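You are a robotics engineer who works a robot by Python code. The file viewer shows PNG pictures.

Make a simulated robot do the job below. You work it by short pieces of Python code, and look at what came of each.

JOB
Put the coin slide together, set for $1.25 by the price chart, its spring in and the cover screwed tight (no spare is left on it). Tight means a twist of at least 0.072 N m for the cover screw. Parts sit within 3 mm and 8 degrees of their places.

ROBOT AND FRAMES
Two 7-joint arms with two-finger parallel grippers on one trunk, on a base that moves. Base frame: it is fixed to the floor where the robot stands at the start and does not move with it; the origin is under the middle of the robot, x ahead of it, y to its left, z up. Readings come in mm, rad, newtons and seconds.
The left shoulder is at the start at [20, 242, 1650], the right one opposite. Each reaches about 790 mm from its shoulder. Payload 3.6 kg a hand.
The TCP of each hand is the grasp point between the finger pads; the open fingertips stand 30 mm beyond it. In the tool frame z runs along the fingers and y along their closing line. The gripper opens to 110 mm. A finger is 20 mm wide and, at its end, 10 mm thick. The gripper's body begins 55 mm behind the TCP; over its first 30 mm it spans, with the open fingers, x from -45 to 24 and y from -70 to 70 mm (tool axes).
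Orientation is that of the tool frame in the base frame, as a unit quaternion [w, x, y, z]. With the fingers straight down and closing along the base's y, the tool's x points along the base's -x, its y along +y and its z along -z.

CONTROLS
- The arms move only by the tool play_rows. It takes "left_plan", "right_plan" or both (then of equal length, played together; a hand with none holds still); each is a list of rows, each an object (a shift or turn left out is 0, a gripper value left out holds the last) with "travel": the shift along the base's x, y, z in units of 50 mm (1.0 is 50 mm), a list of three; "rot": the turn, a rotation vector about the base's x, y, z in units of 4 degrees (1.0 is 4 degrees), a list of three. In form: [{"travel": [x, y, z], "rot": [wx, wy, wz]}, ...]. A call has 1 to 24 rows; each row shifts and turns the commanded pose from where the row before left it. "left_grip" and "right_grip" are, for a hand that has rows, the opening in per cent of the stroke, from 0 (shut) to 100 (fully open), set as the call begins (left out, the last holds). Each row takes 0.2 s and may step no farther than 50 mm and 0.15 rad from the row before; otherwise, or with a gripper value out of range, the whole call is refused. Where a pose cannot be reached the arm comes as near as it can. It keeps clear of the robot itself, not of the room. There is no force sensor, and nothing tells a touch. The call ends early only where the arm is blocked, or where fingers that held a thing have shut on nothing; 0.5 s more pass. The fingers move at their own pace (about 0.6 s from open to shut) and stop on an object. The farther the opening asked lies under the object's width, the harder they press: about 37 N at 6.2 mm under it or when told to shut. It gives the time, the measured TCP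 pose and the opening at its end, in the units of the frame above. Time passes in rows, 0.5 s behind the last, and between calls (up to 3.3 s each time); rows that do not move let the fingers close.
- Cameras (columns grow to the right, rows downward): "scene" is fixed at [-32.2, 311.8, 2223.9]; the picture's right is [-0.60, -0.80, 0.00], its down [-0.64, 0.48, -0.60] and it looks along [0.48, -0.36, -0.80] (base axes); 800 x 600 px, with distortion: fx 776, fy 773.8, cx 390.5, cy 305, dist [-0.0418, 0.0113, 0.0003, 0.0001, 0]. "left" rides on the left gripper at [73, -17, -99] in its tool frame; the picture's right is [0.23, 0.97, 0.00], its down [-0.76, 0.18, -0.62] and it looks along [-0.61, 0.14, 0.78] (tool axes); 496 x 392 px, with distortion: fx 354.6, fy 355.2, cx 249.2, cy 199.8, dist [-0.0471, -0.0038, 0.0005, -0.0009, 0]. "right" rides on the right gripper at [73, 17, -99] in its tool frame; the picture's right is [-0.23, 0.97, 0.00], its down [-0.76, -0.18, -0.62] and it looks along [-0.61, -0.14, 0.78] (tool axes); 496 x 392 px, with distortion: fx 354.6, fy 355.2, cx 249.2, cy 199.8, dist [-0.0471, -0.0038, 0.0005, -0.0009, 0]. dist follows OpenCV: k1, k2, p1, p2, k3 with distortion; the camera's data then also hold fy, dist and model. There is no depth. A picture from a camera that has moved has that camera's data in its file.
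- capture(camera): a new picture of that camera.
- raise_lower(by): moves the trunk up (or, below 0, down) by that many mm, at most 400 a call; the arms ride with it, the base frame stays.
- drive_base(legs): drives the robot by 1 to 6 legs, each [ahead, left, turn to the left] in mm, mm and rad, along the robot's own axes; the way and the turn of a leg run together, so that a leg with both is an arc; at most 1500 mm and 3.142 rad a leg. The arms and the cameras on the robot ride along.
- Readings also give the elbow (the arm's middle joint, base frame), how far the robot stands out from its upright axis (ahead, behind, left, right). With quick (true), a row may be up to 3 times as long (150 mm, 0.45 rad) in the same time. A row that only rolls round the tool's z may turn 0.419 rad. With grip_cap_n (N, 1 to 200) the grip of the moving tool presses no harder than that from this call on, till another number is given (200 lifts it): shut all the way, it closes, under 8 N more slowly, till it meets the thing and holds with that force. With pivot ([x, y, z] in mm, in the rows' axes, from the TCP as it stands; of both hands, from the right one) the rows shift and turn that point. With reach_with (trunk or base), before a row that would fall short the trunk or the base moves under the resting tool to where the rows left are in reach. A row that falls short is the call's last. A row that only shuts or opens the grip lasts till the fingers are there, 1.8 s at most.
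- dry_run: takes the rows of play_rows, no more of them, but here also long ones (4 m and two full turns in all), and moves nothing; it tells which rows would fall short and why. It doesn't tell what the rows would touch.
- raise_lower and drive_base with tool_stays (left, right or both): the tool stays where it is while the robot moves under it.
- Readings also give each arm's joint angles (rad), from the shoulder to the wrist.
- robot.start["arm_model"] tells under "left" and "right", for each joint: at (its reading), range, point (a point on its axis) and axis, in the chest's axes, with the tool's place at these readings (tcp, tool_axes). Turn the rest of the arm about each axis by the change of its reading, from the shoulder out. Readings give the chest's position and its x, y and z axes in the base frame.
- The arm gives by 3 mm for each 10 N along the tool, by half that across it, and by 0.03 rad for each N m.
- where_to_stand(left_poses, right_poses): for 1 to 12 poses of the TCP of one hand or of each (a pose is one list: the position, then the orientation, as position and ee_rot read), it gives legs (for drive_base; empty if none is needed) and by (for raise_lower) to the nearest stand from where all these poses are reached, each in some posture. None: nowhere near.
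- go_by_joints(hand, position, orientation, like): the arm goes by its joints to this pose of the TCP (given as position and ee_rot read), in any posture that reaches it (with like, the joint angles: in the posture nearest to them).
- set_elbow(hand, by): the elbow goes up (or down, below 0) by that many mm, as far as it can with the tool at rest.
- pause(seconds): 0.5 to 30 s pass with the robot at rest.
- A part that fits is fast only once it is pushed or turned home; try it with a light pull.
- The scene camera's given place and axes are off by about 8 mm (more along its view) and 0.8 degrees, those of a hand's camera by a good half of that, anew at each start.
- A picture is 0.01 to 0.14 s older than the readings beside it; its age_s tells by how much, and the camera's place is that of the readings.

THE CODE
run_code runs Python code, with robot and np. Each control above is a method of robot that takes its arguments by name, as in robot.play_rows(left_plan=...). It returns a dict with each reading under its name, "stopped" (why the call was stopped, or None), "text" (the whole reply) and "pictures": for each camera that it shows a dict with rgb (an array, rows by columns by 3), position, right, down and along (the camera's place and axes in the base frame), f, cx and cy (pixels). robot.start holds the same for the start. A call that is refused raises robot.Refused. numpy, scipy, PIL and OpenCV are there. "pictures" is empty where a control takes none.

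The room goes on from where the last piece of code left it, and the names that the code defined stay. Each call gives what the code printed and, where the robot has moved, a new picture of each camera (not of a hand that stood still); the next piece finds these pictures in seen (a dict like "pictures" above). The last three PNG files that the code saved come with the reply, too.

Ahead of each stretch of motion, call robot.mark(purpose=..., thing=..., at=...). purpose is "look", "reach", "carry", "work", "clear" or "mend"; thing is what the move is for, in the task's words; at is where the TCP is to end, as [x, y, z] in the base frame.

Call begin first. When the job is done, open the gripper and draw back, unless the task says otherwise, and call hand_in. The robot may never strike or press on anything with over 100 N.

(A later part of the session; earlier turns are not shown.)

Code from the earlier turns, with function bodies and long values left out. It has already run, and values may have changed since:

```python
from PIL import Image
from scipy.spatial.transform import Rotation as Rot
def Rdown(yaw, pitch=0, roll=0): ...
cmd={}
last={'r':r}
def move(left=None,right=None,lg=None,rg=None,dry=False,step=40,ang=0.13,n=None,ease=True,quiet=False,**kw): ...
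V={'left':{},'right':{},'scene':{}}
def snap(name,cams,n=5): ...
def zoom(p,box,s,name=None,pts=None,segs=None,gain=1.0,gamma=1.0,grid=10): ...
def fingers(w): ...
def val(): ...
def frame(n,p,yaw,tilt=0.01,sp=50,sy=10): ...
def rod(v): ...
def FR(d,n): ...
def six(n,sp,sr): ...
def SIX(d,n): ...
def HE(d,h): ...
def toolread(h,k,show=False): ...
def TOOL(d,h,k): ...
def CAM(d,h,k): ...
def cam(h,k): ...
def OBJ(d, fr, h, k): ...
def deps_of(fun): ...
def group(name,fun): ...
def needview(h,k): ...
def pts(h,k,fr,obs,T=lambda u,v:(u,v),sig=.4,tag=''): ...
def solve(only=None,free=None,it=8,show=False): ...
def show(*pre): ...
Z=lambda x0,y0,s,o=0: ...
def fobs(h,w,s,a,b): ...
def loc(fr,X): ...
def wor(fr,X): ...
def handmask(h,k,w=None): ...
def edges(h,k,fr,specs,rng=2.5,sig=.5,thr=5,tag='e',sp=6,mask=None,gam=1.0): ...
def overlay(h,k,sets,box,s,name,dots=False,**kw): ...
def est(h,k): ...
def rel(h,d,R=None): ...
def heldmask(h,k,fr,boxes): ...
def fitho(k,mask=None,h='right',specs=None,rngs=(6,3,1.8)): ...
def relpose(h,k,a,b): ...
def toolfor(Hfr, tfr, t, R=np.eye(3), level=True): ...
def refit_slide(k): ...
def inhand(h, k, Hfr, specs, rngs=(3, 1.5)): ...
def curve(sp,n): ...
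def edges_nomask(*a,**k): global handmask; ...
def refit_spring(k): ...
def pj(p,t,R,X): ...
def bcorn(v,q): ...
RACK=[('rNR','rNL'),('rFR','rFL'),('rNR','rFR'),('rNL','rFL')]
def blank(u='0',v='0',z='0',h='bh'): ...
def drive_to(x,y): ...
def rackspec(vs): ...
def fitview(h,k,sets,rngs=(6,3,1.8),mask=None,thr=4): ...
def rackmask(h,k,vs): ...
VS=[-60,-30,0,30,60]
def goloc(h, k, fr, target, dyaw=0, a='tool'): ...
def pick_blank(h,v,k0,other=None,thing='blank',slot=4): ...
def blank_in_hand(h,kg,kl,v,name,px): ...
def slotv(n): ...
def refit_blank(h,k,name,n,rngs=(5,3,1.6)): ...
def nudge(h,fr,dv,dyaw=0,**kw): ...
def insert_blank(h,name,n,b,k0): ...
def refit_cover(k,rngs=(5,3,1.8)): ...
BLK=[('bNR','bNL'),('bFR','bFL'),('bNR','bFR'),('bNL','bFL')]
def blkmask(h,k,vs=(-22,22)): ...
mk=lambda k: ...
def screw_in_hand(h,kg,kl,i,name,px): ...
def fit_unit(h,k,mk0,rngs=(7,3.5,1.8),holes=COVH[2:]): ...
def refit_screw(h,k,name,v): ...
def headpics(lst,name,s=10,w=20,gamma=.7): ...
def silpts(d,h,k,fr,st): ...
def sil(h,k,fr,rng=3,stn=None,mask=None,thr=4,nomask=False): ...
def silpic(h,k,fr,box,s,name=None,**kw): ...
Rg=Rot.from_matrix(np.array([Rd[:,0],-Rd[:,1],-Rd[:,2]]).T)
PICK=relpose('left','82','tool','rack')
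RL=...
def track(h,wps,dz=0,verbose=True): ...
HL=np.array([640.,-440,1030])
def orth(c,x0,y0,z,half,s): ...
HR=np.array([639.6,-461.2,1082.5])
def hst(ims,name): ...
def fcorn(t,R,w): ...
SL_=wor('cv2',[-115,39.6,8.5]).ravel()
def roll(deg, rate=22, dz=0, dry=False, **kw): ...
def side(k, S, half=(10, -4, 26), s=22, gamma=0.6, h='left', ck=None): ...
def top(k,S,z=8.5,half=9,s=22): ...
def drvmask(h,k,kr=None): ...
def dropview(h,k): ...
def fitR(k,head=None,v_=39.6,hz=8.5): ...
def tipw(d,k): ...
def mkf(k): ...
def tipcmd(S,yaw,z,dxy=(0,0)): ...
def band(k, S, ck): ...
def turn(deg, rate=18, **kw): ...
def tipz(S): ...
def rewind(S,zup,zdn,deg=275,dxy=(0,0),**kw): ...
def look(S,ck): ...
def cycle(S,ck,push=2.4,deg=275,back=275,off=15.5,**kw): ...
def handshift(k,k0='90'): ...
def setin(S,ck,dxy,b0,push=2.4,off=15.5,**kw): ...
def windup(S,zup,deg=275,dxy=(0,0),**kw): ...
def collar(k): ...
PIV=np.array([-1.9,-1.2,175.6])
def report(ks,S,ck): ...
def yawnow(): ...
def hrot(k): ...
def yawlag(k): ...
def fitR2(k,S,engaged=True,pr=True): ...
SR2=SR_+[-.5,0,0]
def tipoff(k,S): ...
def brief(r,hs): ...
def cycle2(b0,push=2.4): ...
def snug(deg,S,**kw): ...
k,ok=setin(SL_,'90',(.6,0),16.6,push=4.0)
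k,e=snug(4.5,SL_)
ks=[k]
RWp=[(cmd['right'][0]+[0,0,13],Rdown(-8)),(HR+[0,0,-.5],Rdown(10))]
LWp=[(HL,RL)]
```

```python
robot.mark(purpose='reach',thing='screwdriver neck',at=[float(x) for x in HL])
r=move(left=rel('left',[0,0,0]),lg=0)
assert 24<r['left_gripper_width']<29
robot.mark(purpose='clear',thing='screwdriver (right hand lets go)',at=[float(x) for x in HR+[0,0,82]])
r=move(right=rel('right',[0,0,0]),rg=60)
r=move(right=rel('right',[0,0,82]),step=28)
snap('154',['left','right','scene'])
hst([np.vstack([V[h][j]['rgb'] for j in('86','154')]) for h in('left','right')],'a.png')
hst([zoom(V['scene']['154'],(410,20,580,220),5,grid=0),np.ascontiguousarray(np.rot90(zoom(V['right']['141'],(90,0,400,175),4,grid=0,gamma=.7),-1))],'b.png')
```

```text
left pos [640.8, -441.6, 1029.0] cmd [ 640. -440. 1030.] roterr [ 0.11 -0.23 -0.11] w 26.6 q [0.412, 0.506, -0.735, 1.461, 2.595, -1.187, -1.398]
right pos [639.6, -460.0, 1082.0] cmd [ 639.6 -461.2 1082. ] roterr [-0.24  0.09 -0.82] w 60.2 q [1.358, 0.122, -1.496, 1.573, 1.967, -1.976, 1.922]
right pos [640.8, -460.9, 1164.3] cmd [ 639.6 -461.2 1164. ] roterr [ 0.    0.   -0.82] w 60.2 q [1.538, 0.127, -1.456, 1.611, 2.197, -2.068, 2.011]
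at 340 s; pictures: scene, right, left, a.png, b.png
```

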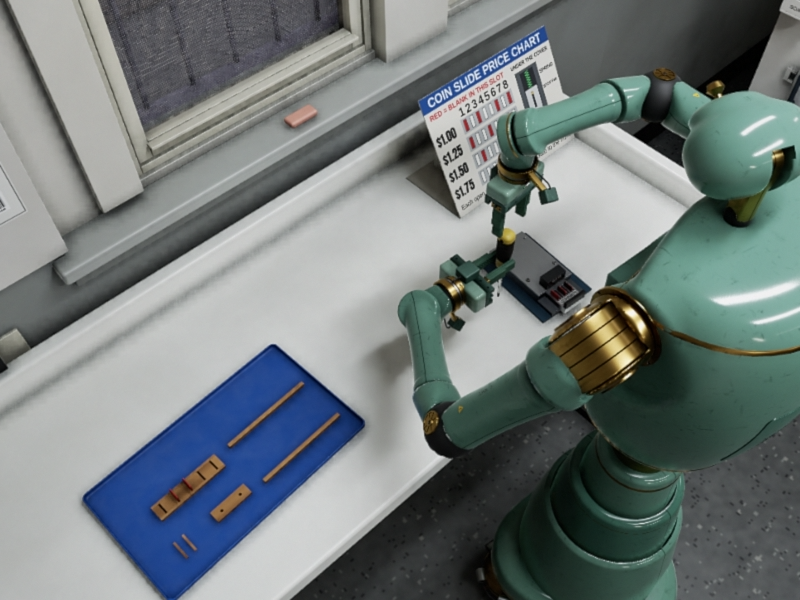

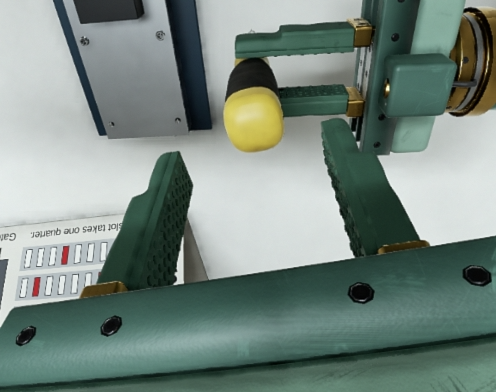

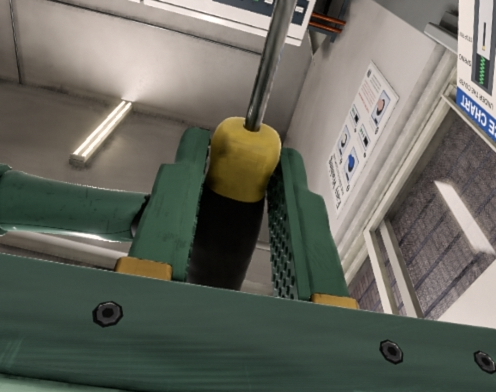

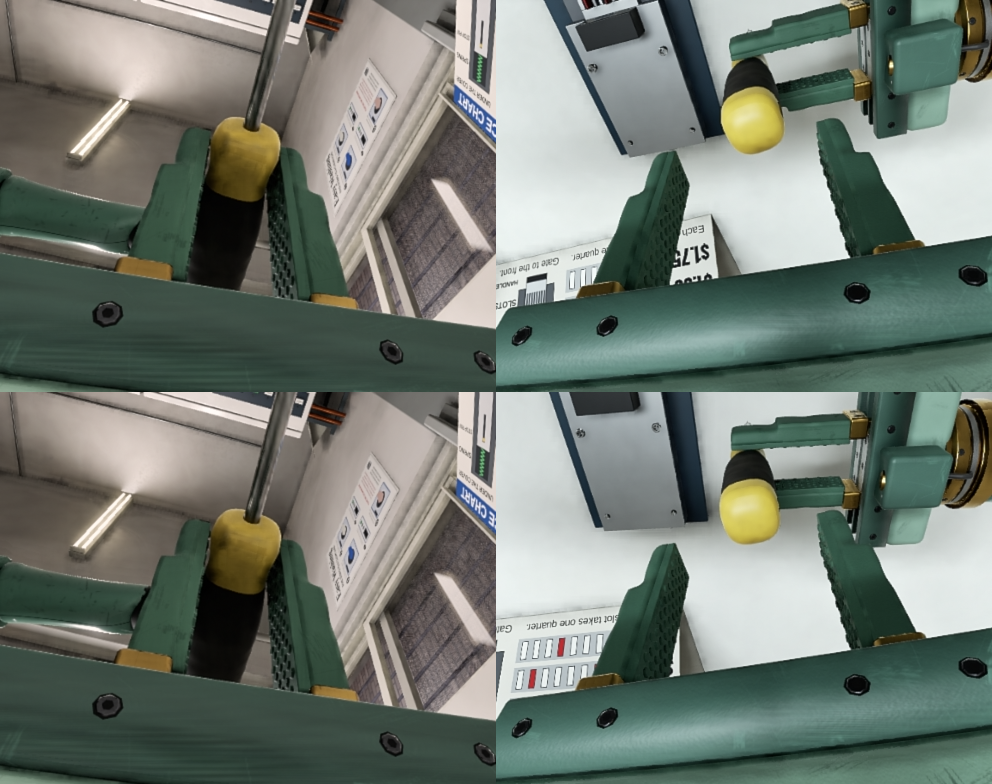

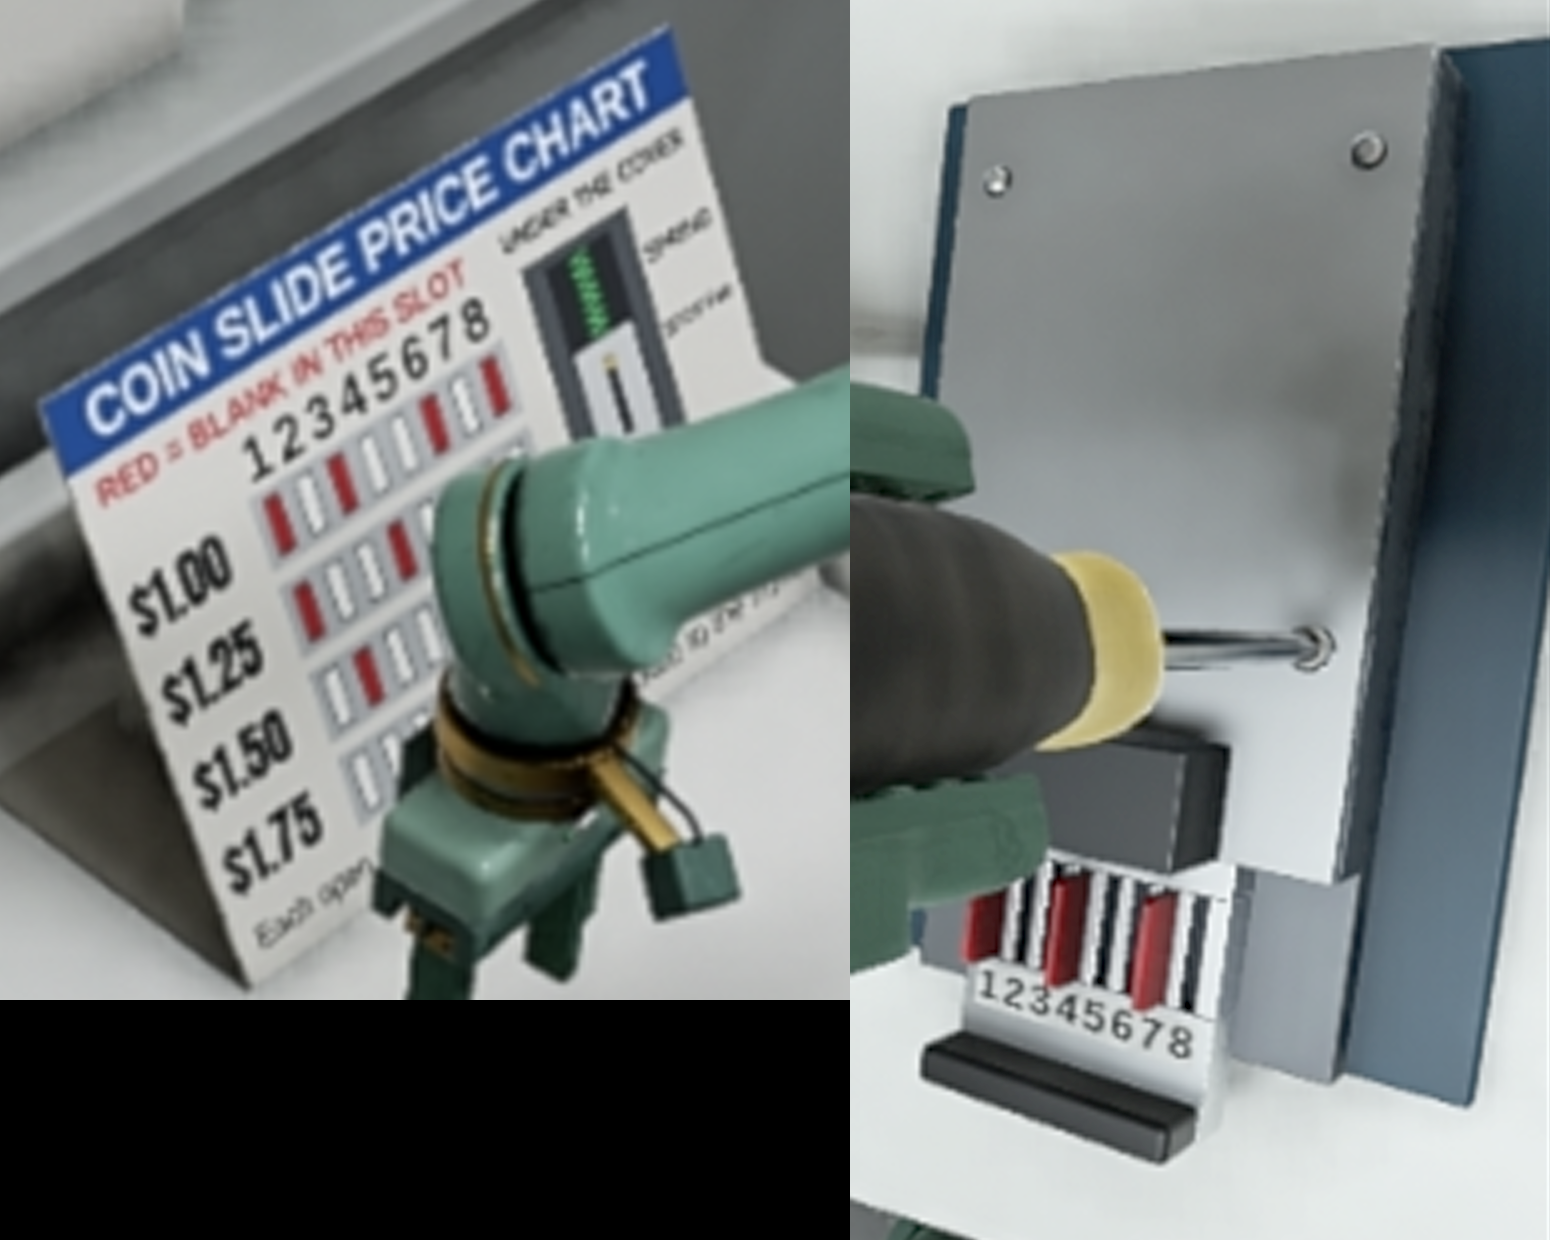

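```python
robot.mark(purpose='carry',thing='screwdriver back to its tray',at=[667.8,367.4,887.5])
LWp=[((665,-330,1025),Rdown(-115,-30)),((677,-264,975),Rg)];RWp=[((615,-540,1164),Rdown(5)),((585,-625,1100),Rdown(0))]
move(left=LWp,right=RWp,dry=True)
r=move(left=LWp,right=RWp,n=20)
snap('155',['left','right','scene'])
Image.fromarray(np.ascontiguousarray(np.rot90(zoom(V['right']['155'],(170,0,400,230),5,grid=0,gamma=.75),2))).save('a.png')
```

```text
18 every row is in reach
left pos [678.8, -266.7, 972.8] cmd [ 677. -264.  975.] roterr [-0.15  0.05 -0.43] w 26.5 q [0.958, 0.712, -1.216, 1.628, 1.714, -1.843, -1.499]
right pos [585.4, -624.5, 1098.9] cmd [ 585. -625. 1100.] roterr [ 0.    0.   -0.34] w 60.2 q [1.372, 0.684, -1.492, 2.15, 2.014, -1.963, 2.101]
at 345 s; pictures: scene, right, left, a.png
```

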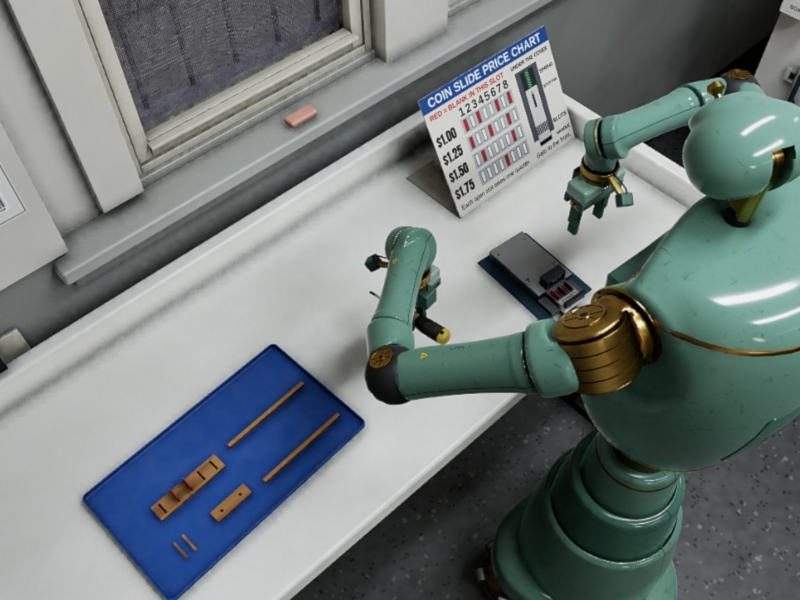

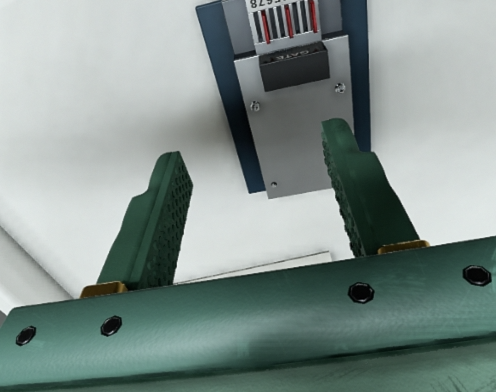

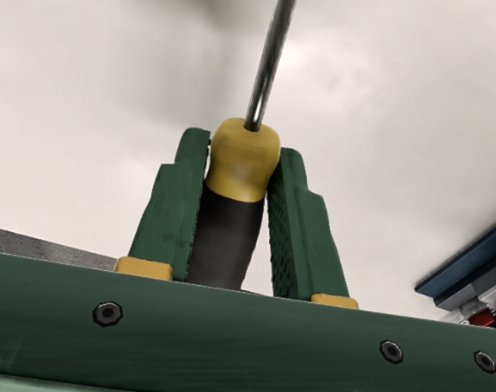

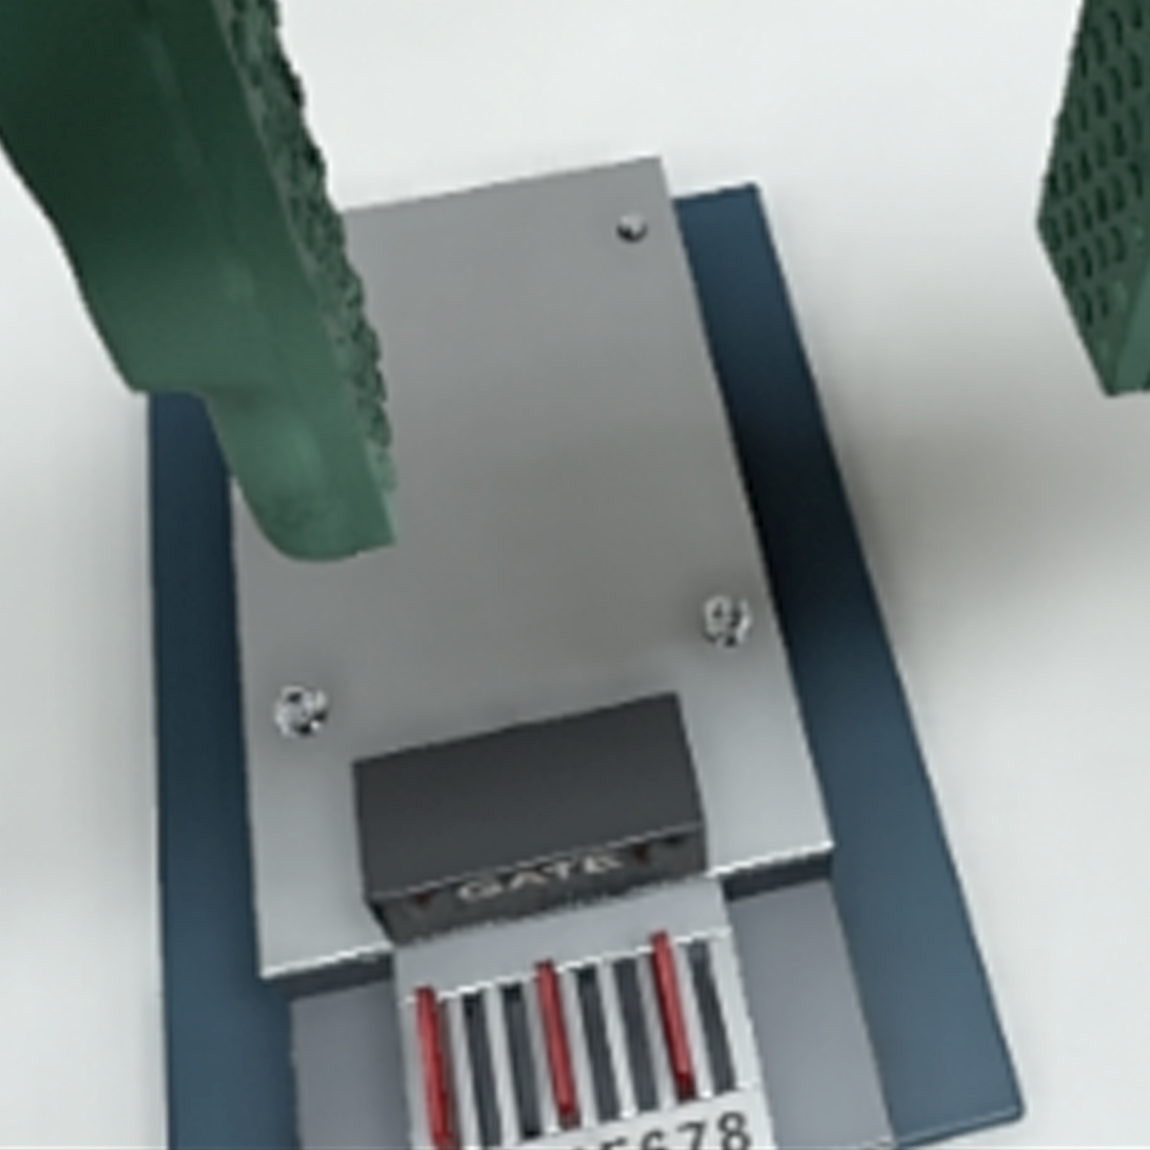

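```python
r=drive_to(222,138)
snap('156',['left','scene'])
print(RACK,BLK,VS,PICK)
hst([V['left']['84']['rgb'],V['left']['156']['rgb']],'a.png')
```

```text
left pos [668.0, 363.2, 972.8] cmd [668.  363.2 972.8] roterr [0. 0. 0.] w 26.5 q [0.958, 0.712, -1.216, 1.63, 1.716, -1.845, -1.496]
right pos [575.0, 6.1, 1100.4] cmd [ 575.     6.1 1100.4] roterr [0. 0. 0.] w 60.2 q [1.374, 0.682, -1.494, 2.15, 2.014, -1.963, 2.101]
[220.6, 135.5, 0.0]
[('rNR', 'rNL'), ('rFR', 'rFL'), ('rNR', 'rFR'), ('rNL', 'rFL')] [('bNR', 'bNL'), ('bFR', 'bFL'), ('bNR', 'bFR'), ('bNL', 'bFL')] [0, 30] (array([ -8.92, 105.11,  27.29]), array([[-1.  ,  0.07,  0.05],
       [-0.07, -1.  ,  0.01],
       [ 0.05,  0.  ,  1.  ]]))
at 349 s; pictures: scene, right, left, a.png
```

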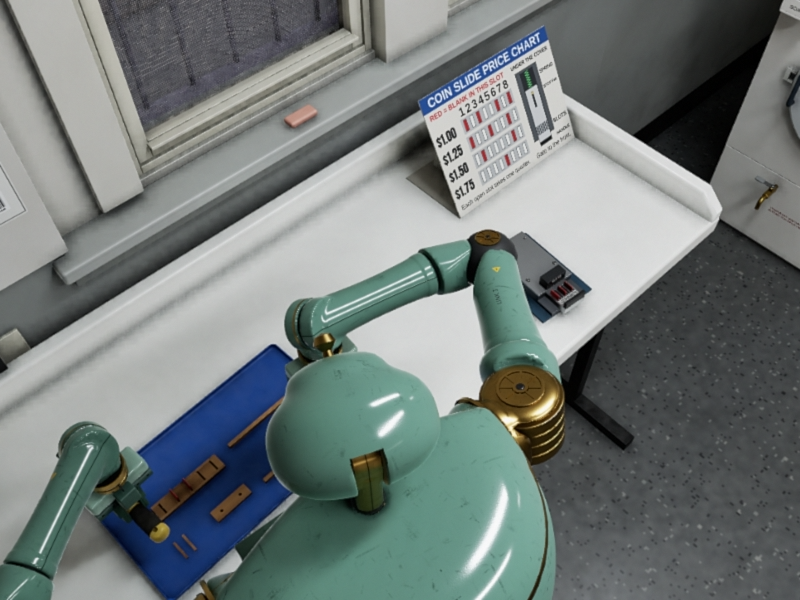

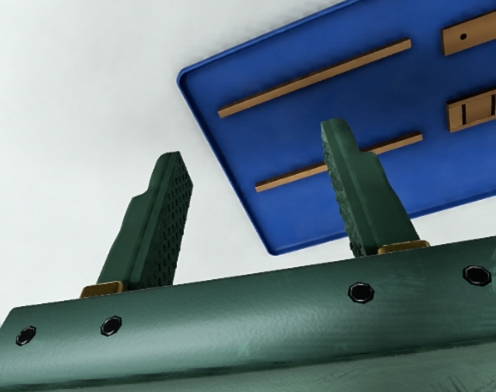

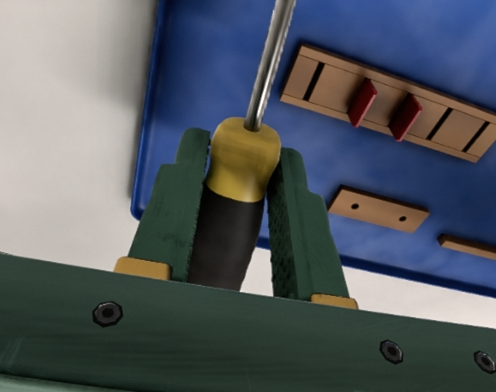

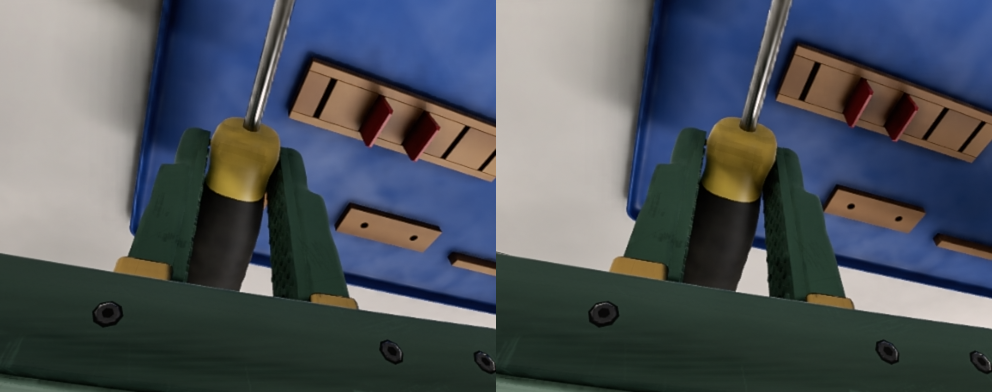

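```python
def fitrack(k):
    fitview('left',k,[('rack',RACK),('blk',BLK)],mask=lambda:rackmask('left',k,VS)()|heldmask('left',k,'tool',[((-90,22),(-17,17),(5,40)),((22,125),(-4,4),(18,27))]))
    return relpose('left',k,'tool','rack')
t,R=fitrack('156')
Rf=FR(val(),'rack')[1];TG=PICK[0]+[0,3,0]
Rp=Rot.from_matrix(Rf@PICK[1]@R.T@Rf.T)*cmd['left'][1];print(np.degrees((Rp*Rg.inv()).as_rotvec()))
Rp=Rot.from_rotvec(.5*(Rp*Rg.inv()).as_rotvec())*Rg
g=cmd['left'][0]+Rf@(TG-t);print(g)
assert np.linalg.norm(g-[667.4,370.4,887.5])<5
r=move(left=[(g+[0,0,40],Rp),(g+[0,0,9],Rp)],step=20)
snap('157',['left']);t,R=fitrack('157')
hst([V['left']['83']['rgb'],V['left']['157']['rgb']],'a.png')
```

```text
{'l156:rack:e': (63, 0.28), 'l156:blk:e': (25, 0.16)}
tool in rack [ -9.58 100.57 113.86] yaw,pitch,roll [-176.2    -3.05    0.16]
[-0.04 -0.25  0.09]
[667.54 370.76 886.23]
left pos [666.4, 370.6, 896.4] cmd [667.54 370.76 895.23] roterr [-0.1  -0.05 -0.02] w 26.5 q [0.831, 0.646, -1.213, 1.447, 1.52, -1.648, -1.676]
{'l157:rack:e': (36, 0.36), 'l157:blk:e': (19, 0.23)}
tool in rack [ -9.29 108.23  36.2 ] yaw,pitch,roll [-175.79   -2.7     0.07]
at 351 s; pictures: scene, left, a.png
```

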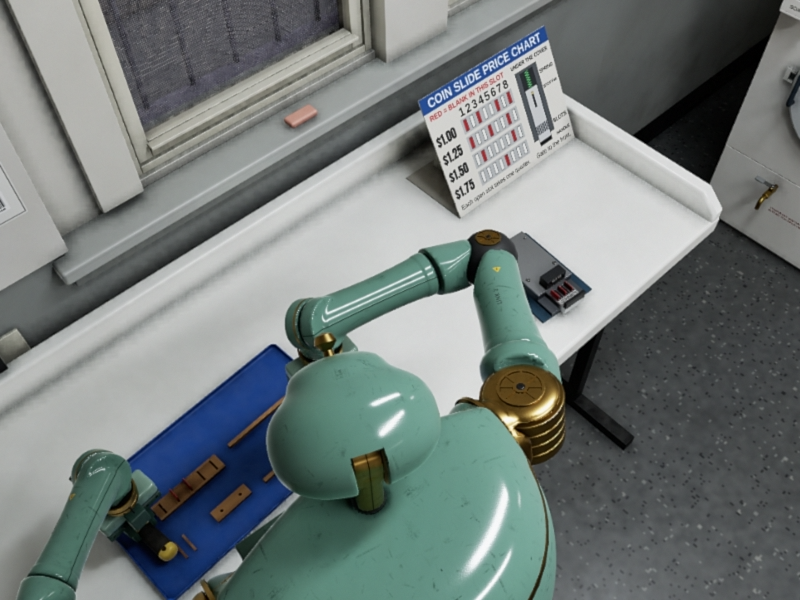

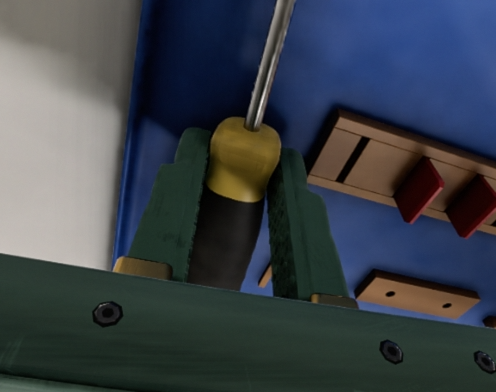

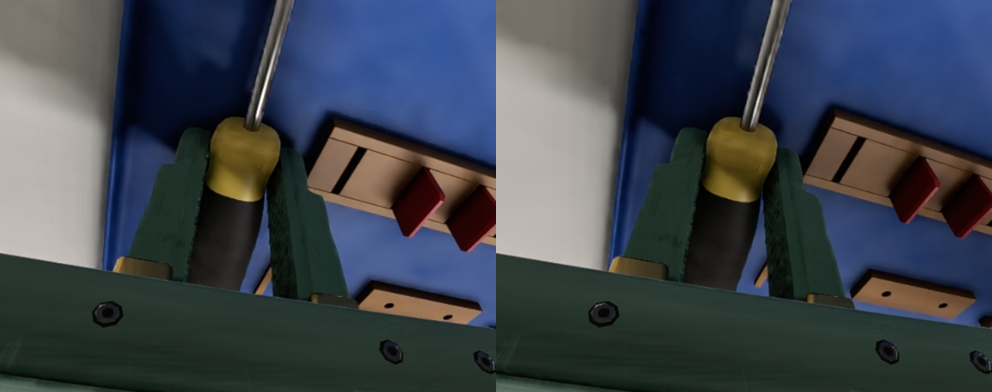

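```python
r=move(left=rel('left',[0,0,-9.3]),step=4)
snap('158',['left']);t,R=fitrack('158')
assert t[2]<29
robot.mark(purpose='clear',thing='screwdriver',at=[600,420,1060])
r=move(left=rel('left',[0,0,0]),lg=37)
snap('159',['left'])
hst([V['left'][j]['rgb'] for j in('83','158','159')],'a.png')
```

```text
left pos [667.5, 369.9, 887.3] cmd [667.54 370.76 885.93] roterr [-0.1  -0.05 -0.02] w 26.5 q [0.82, 0.634, -1.213, 1.417, 1.503, -1.625, -1.698]
{'l158:rack:e': (29, 0.37), 'l158:blk:e': (17, 0.22)}
tool in rack [ -8.65 108.72  27.87] yaw,pitch,roll [-175.76   -2.69    0.05]
left pos [667.9, 371.2, 888.0] cmd [667.54 370.76 885.93] roterr [-0.1  -0.05 -0.02] w 36.8 q [0.822, 0.632, -1.211, 1.417, 1.504, -1.627, -1.698]
at 353 s; pictures: scene, left, a.png
```

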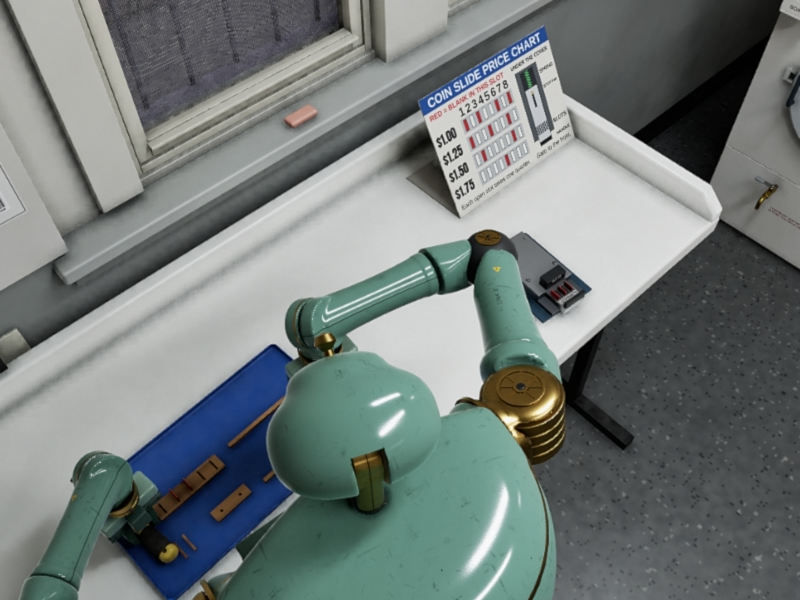

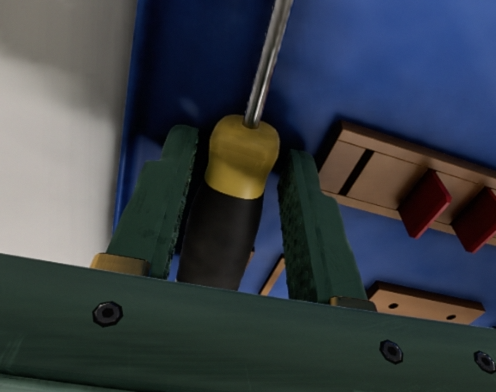

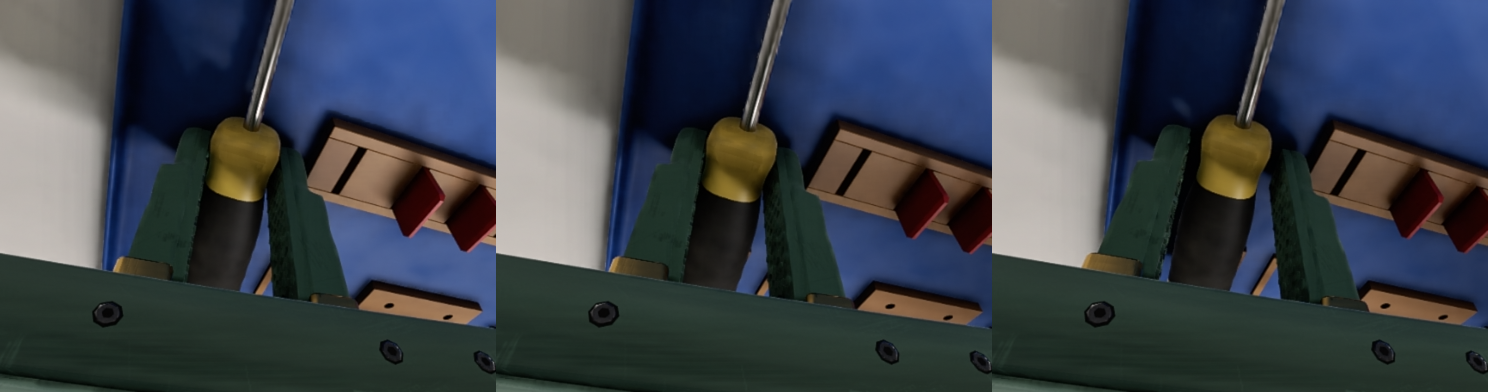

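```python
r=move(left=rel('left',[0,0,55]),step=22)
r=move(left=[((620,400,1060),None)],right=rel('right',[0,0,0]),lg=110,rg=110,step=35)
snap('160',['left','right','scene'])
k0=list(V['scene'])[0];print(k0)
hst([V['scene'][k0]['rgb'],V['scene']['160']['rgb']],'a.png')
hst([silpic('left','160','dr',(120,0,420,260),3),zoom(V['scene']['155'],(410,20,610,330),3,grid=0)],'b.png')
```

```text
left pos [667.1, 371.0, 944.2] cmd [667.54 370.76 940.93] roterr [ 0.02 -0.04 -0.02] w 36.8 q [0.899, 0.703, -1.208, 1.571, 1.63, -1.765, -1.573]
left pos [619.5, 401.0, 1061.5] cmd [ 620.  400. 1060.] roterr [ 0.03 -0.15  0.09] w 109.6 q [1.075, 0.969, -1.208, 1.979, 1.957, -1.981, -1.311]
right pos [574.4, 4.1, 1099.2] cmd [ 575.     6.1 1100.4] roterr [ 0.11 -0.   -0.11] w 109.6 q [1.374, 0.684, -1.494, 2.15, 2.016, -1.963, 2.1]
0
at 356 s; pictures: scene, right, left, a.png, b.png
```

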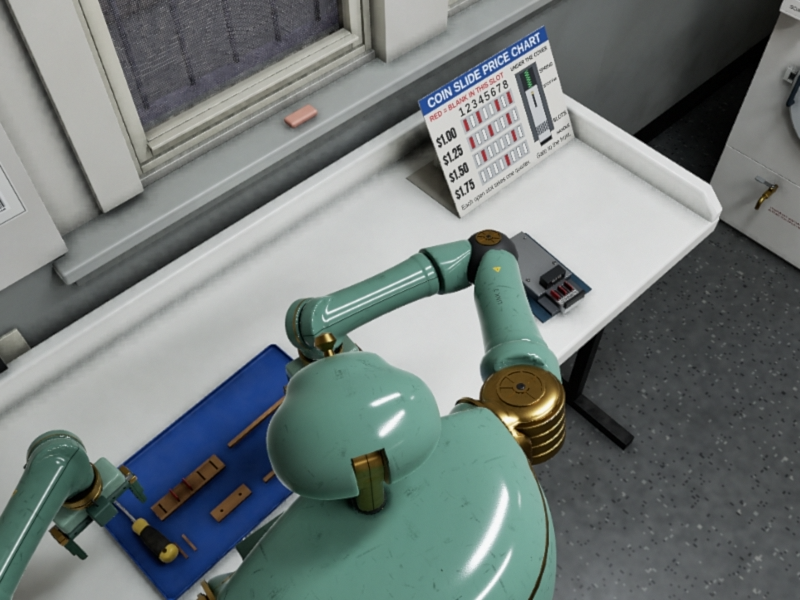

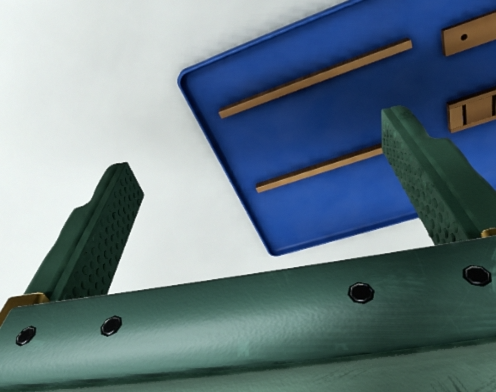

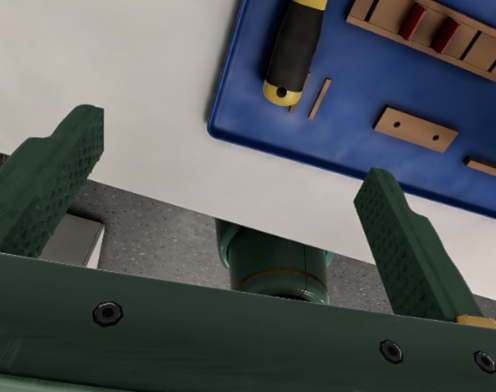

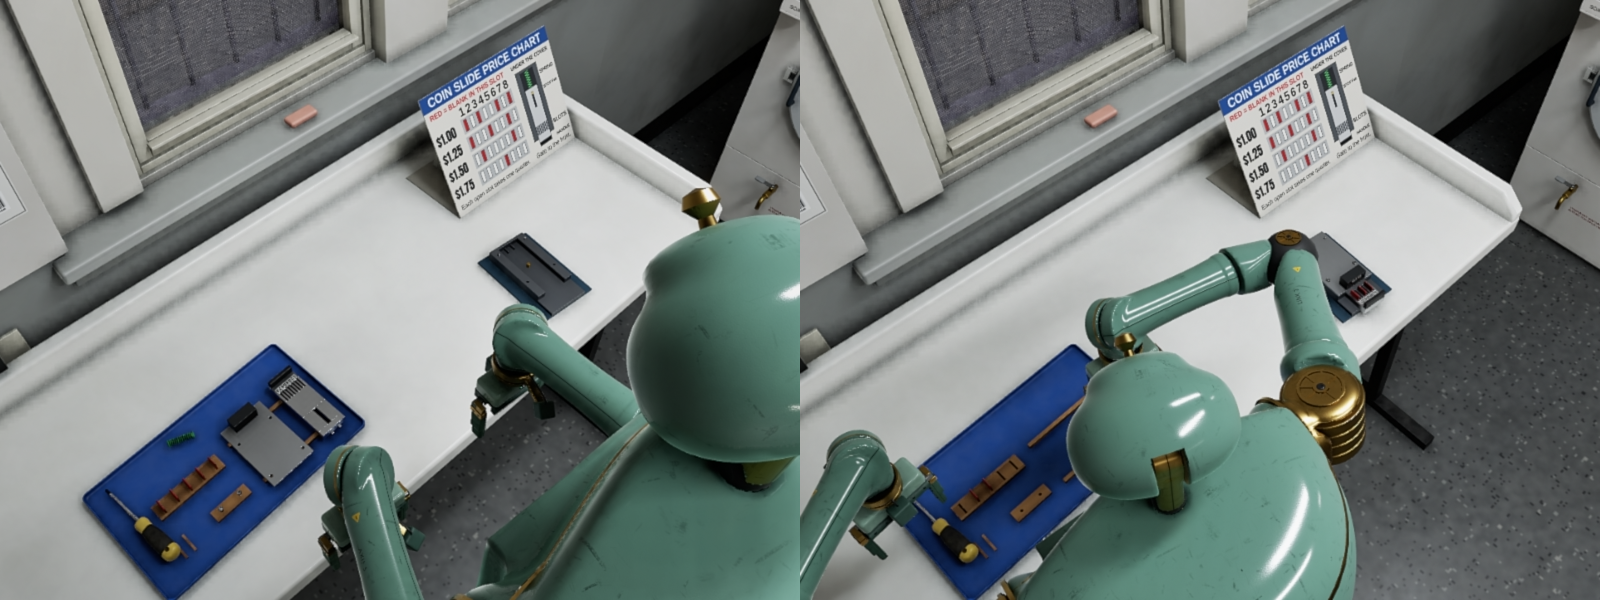

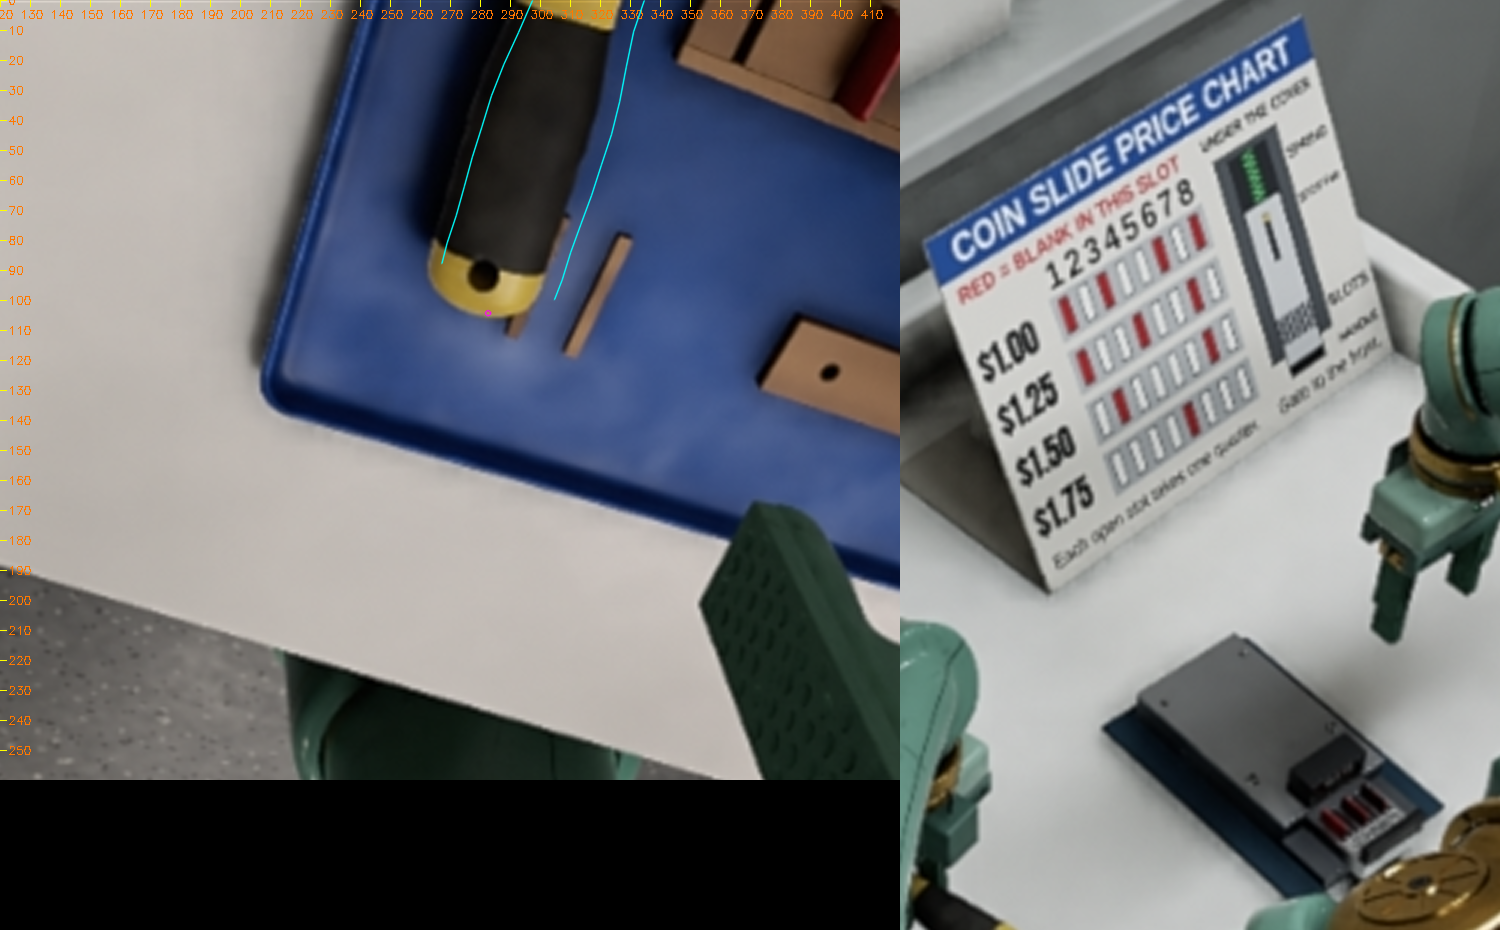

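Request:
hand_in()

```text
Handed in.
```

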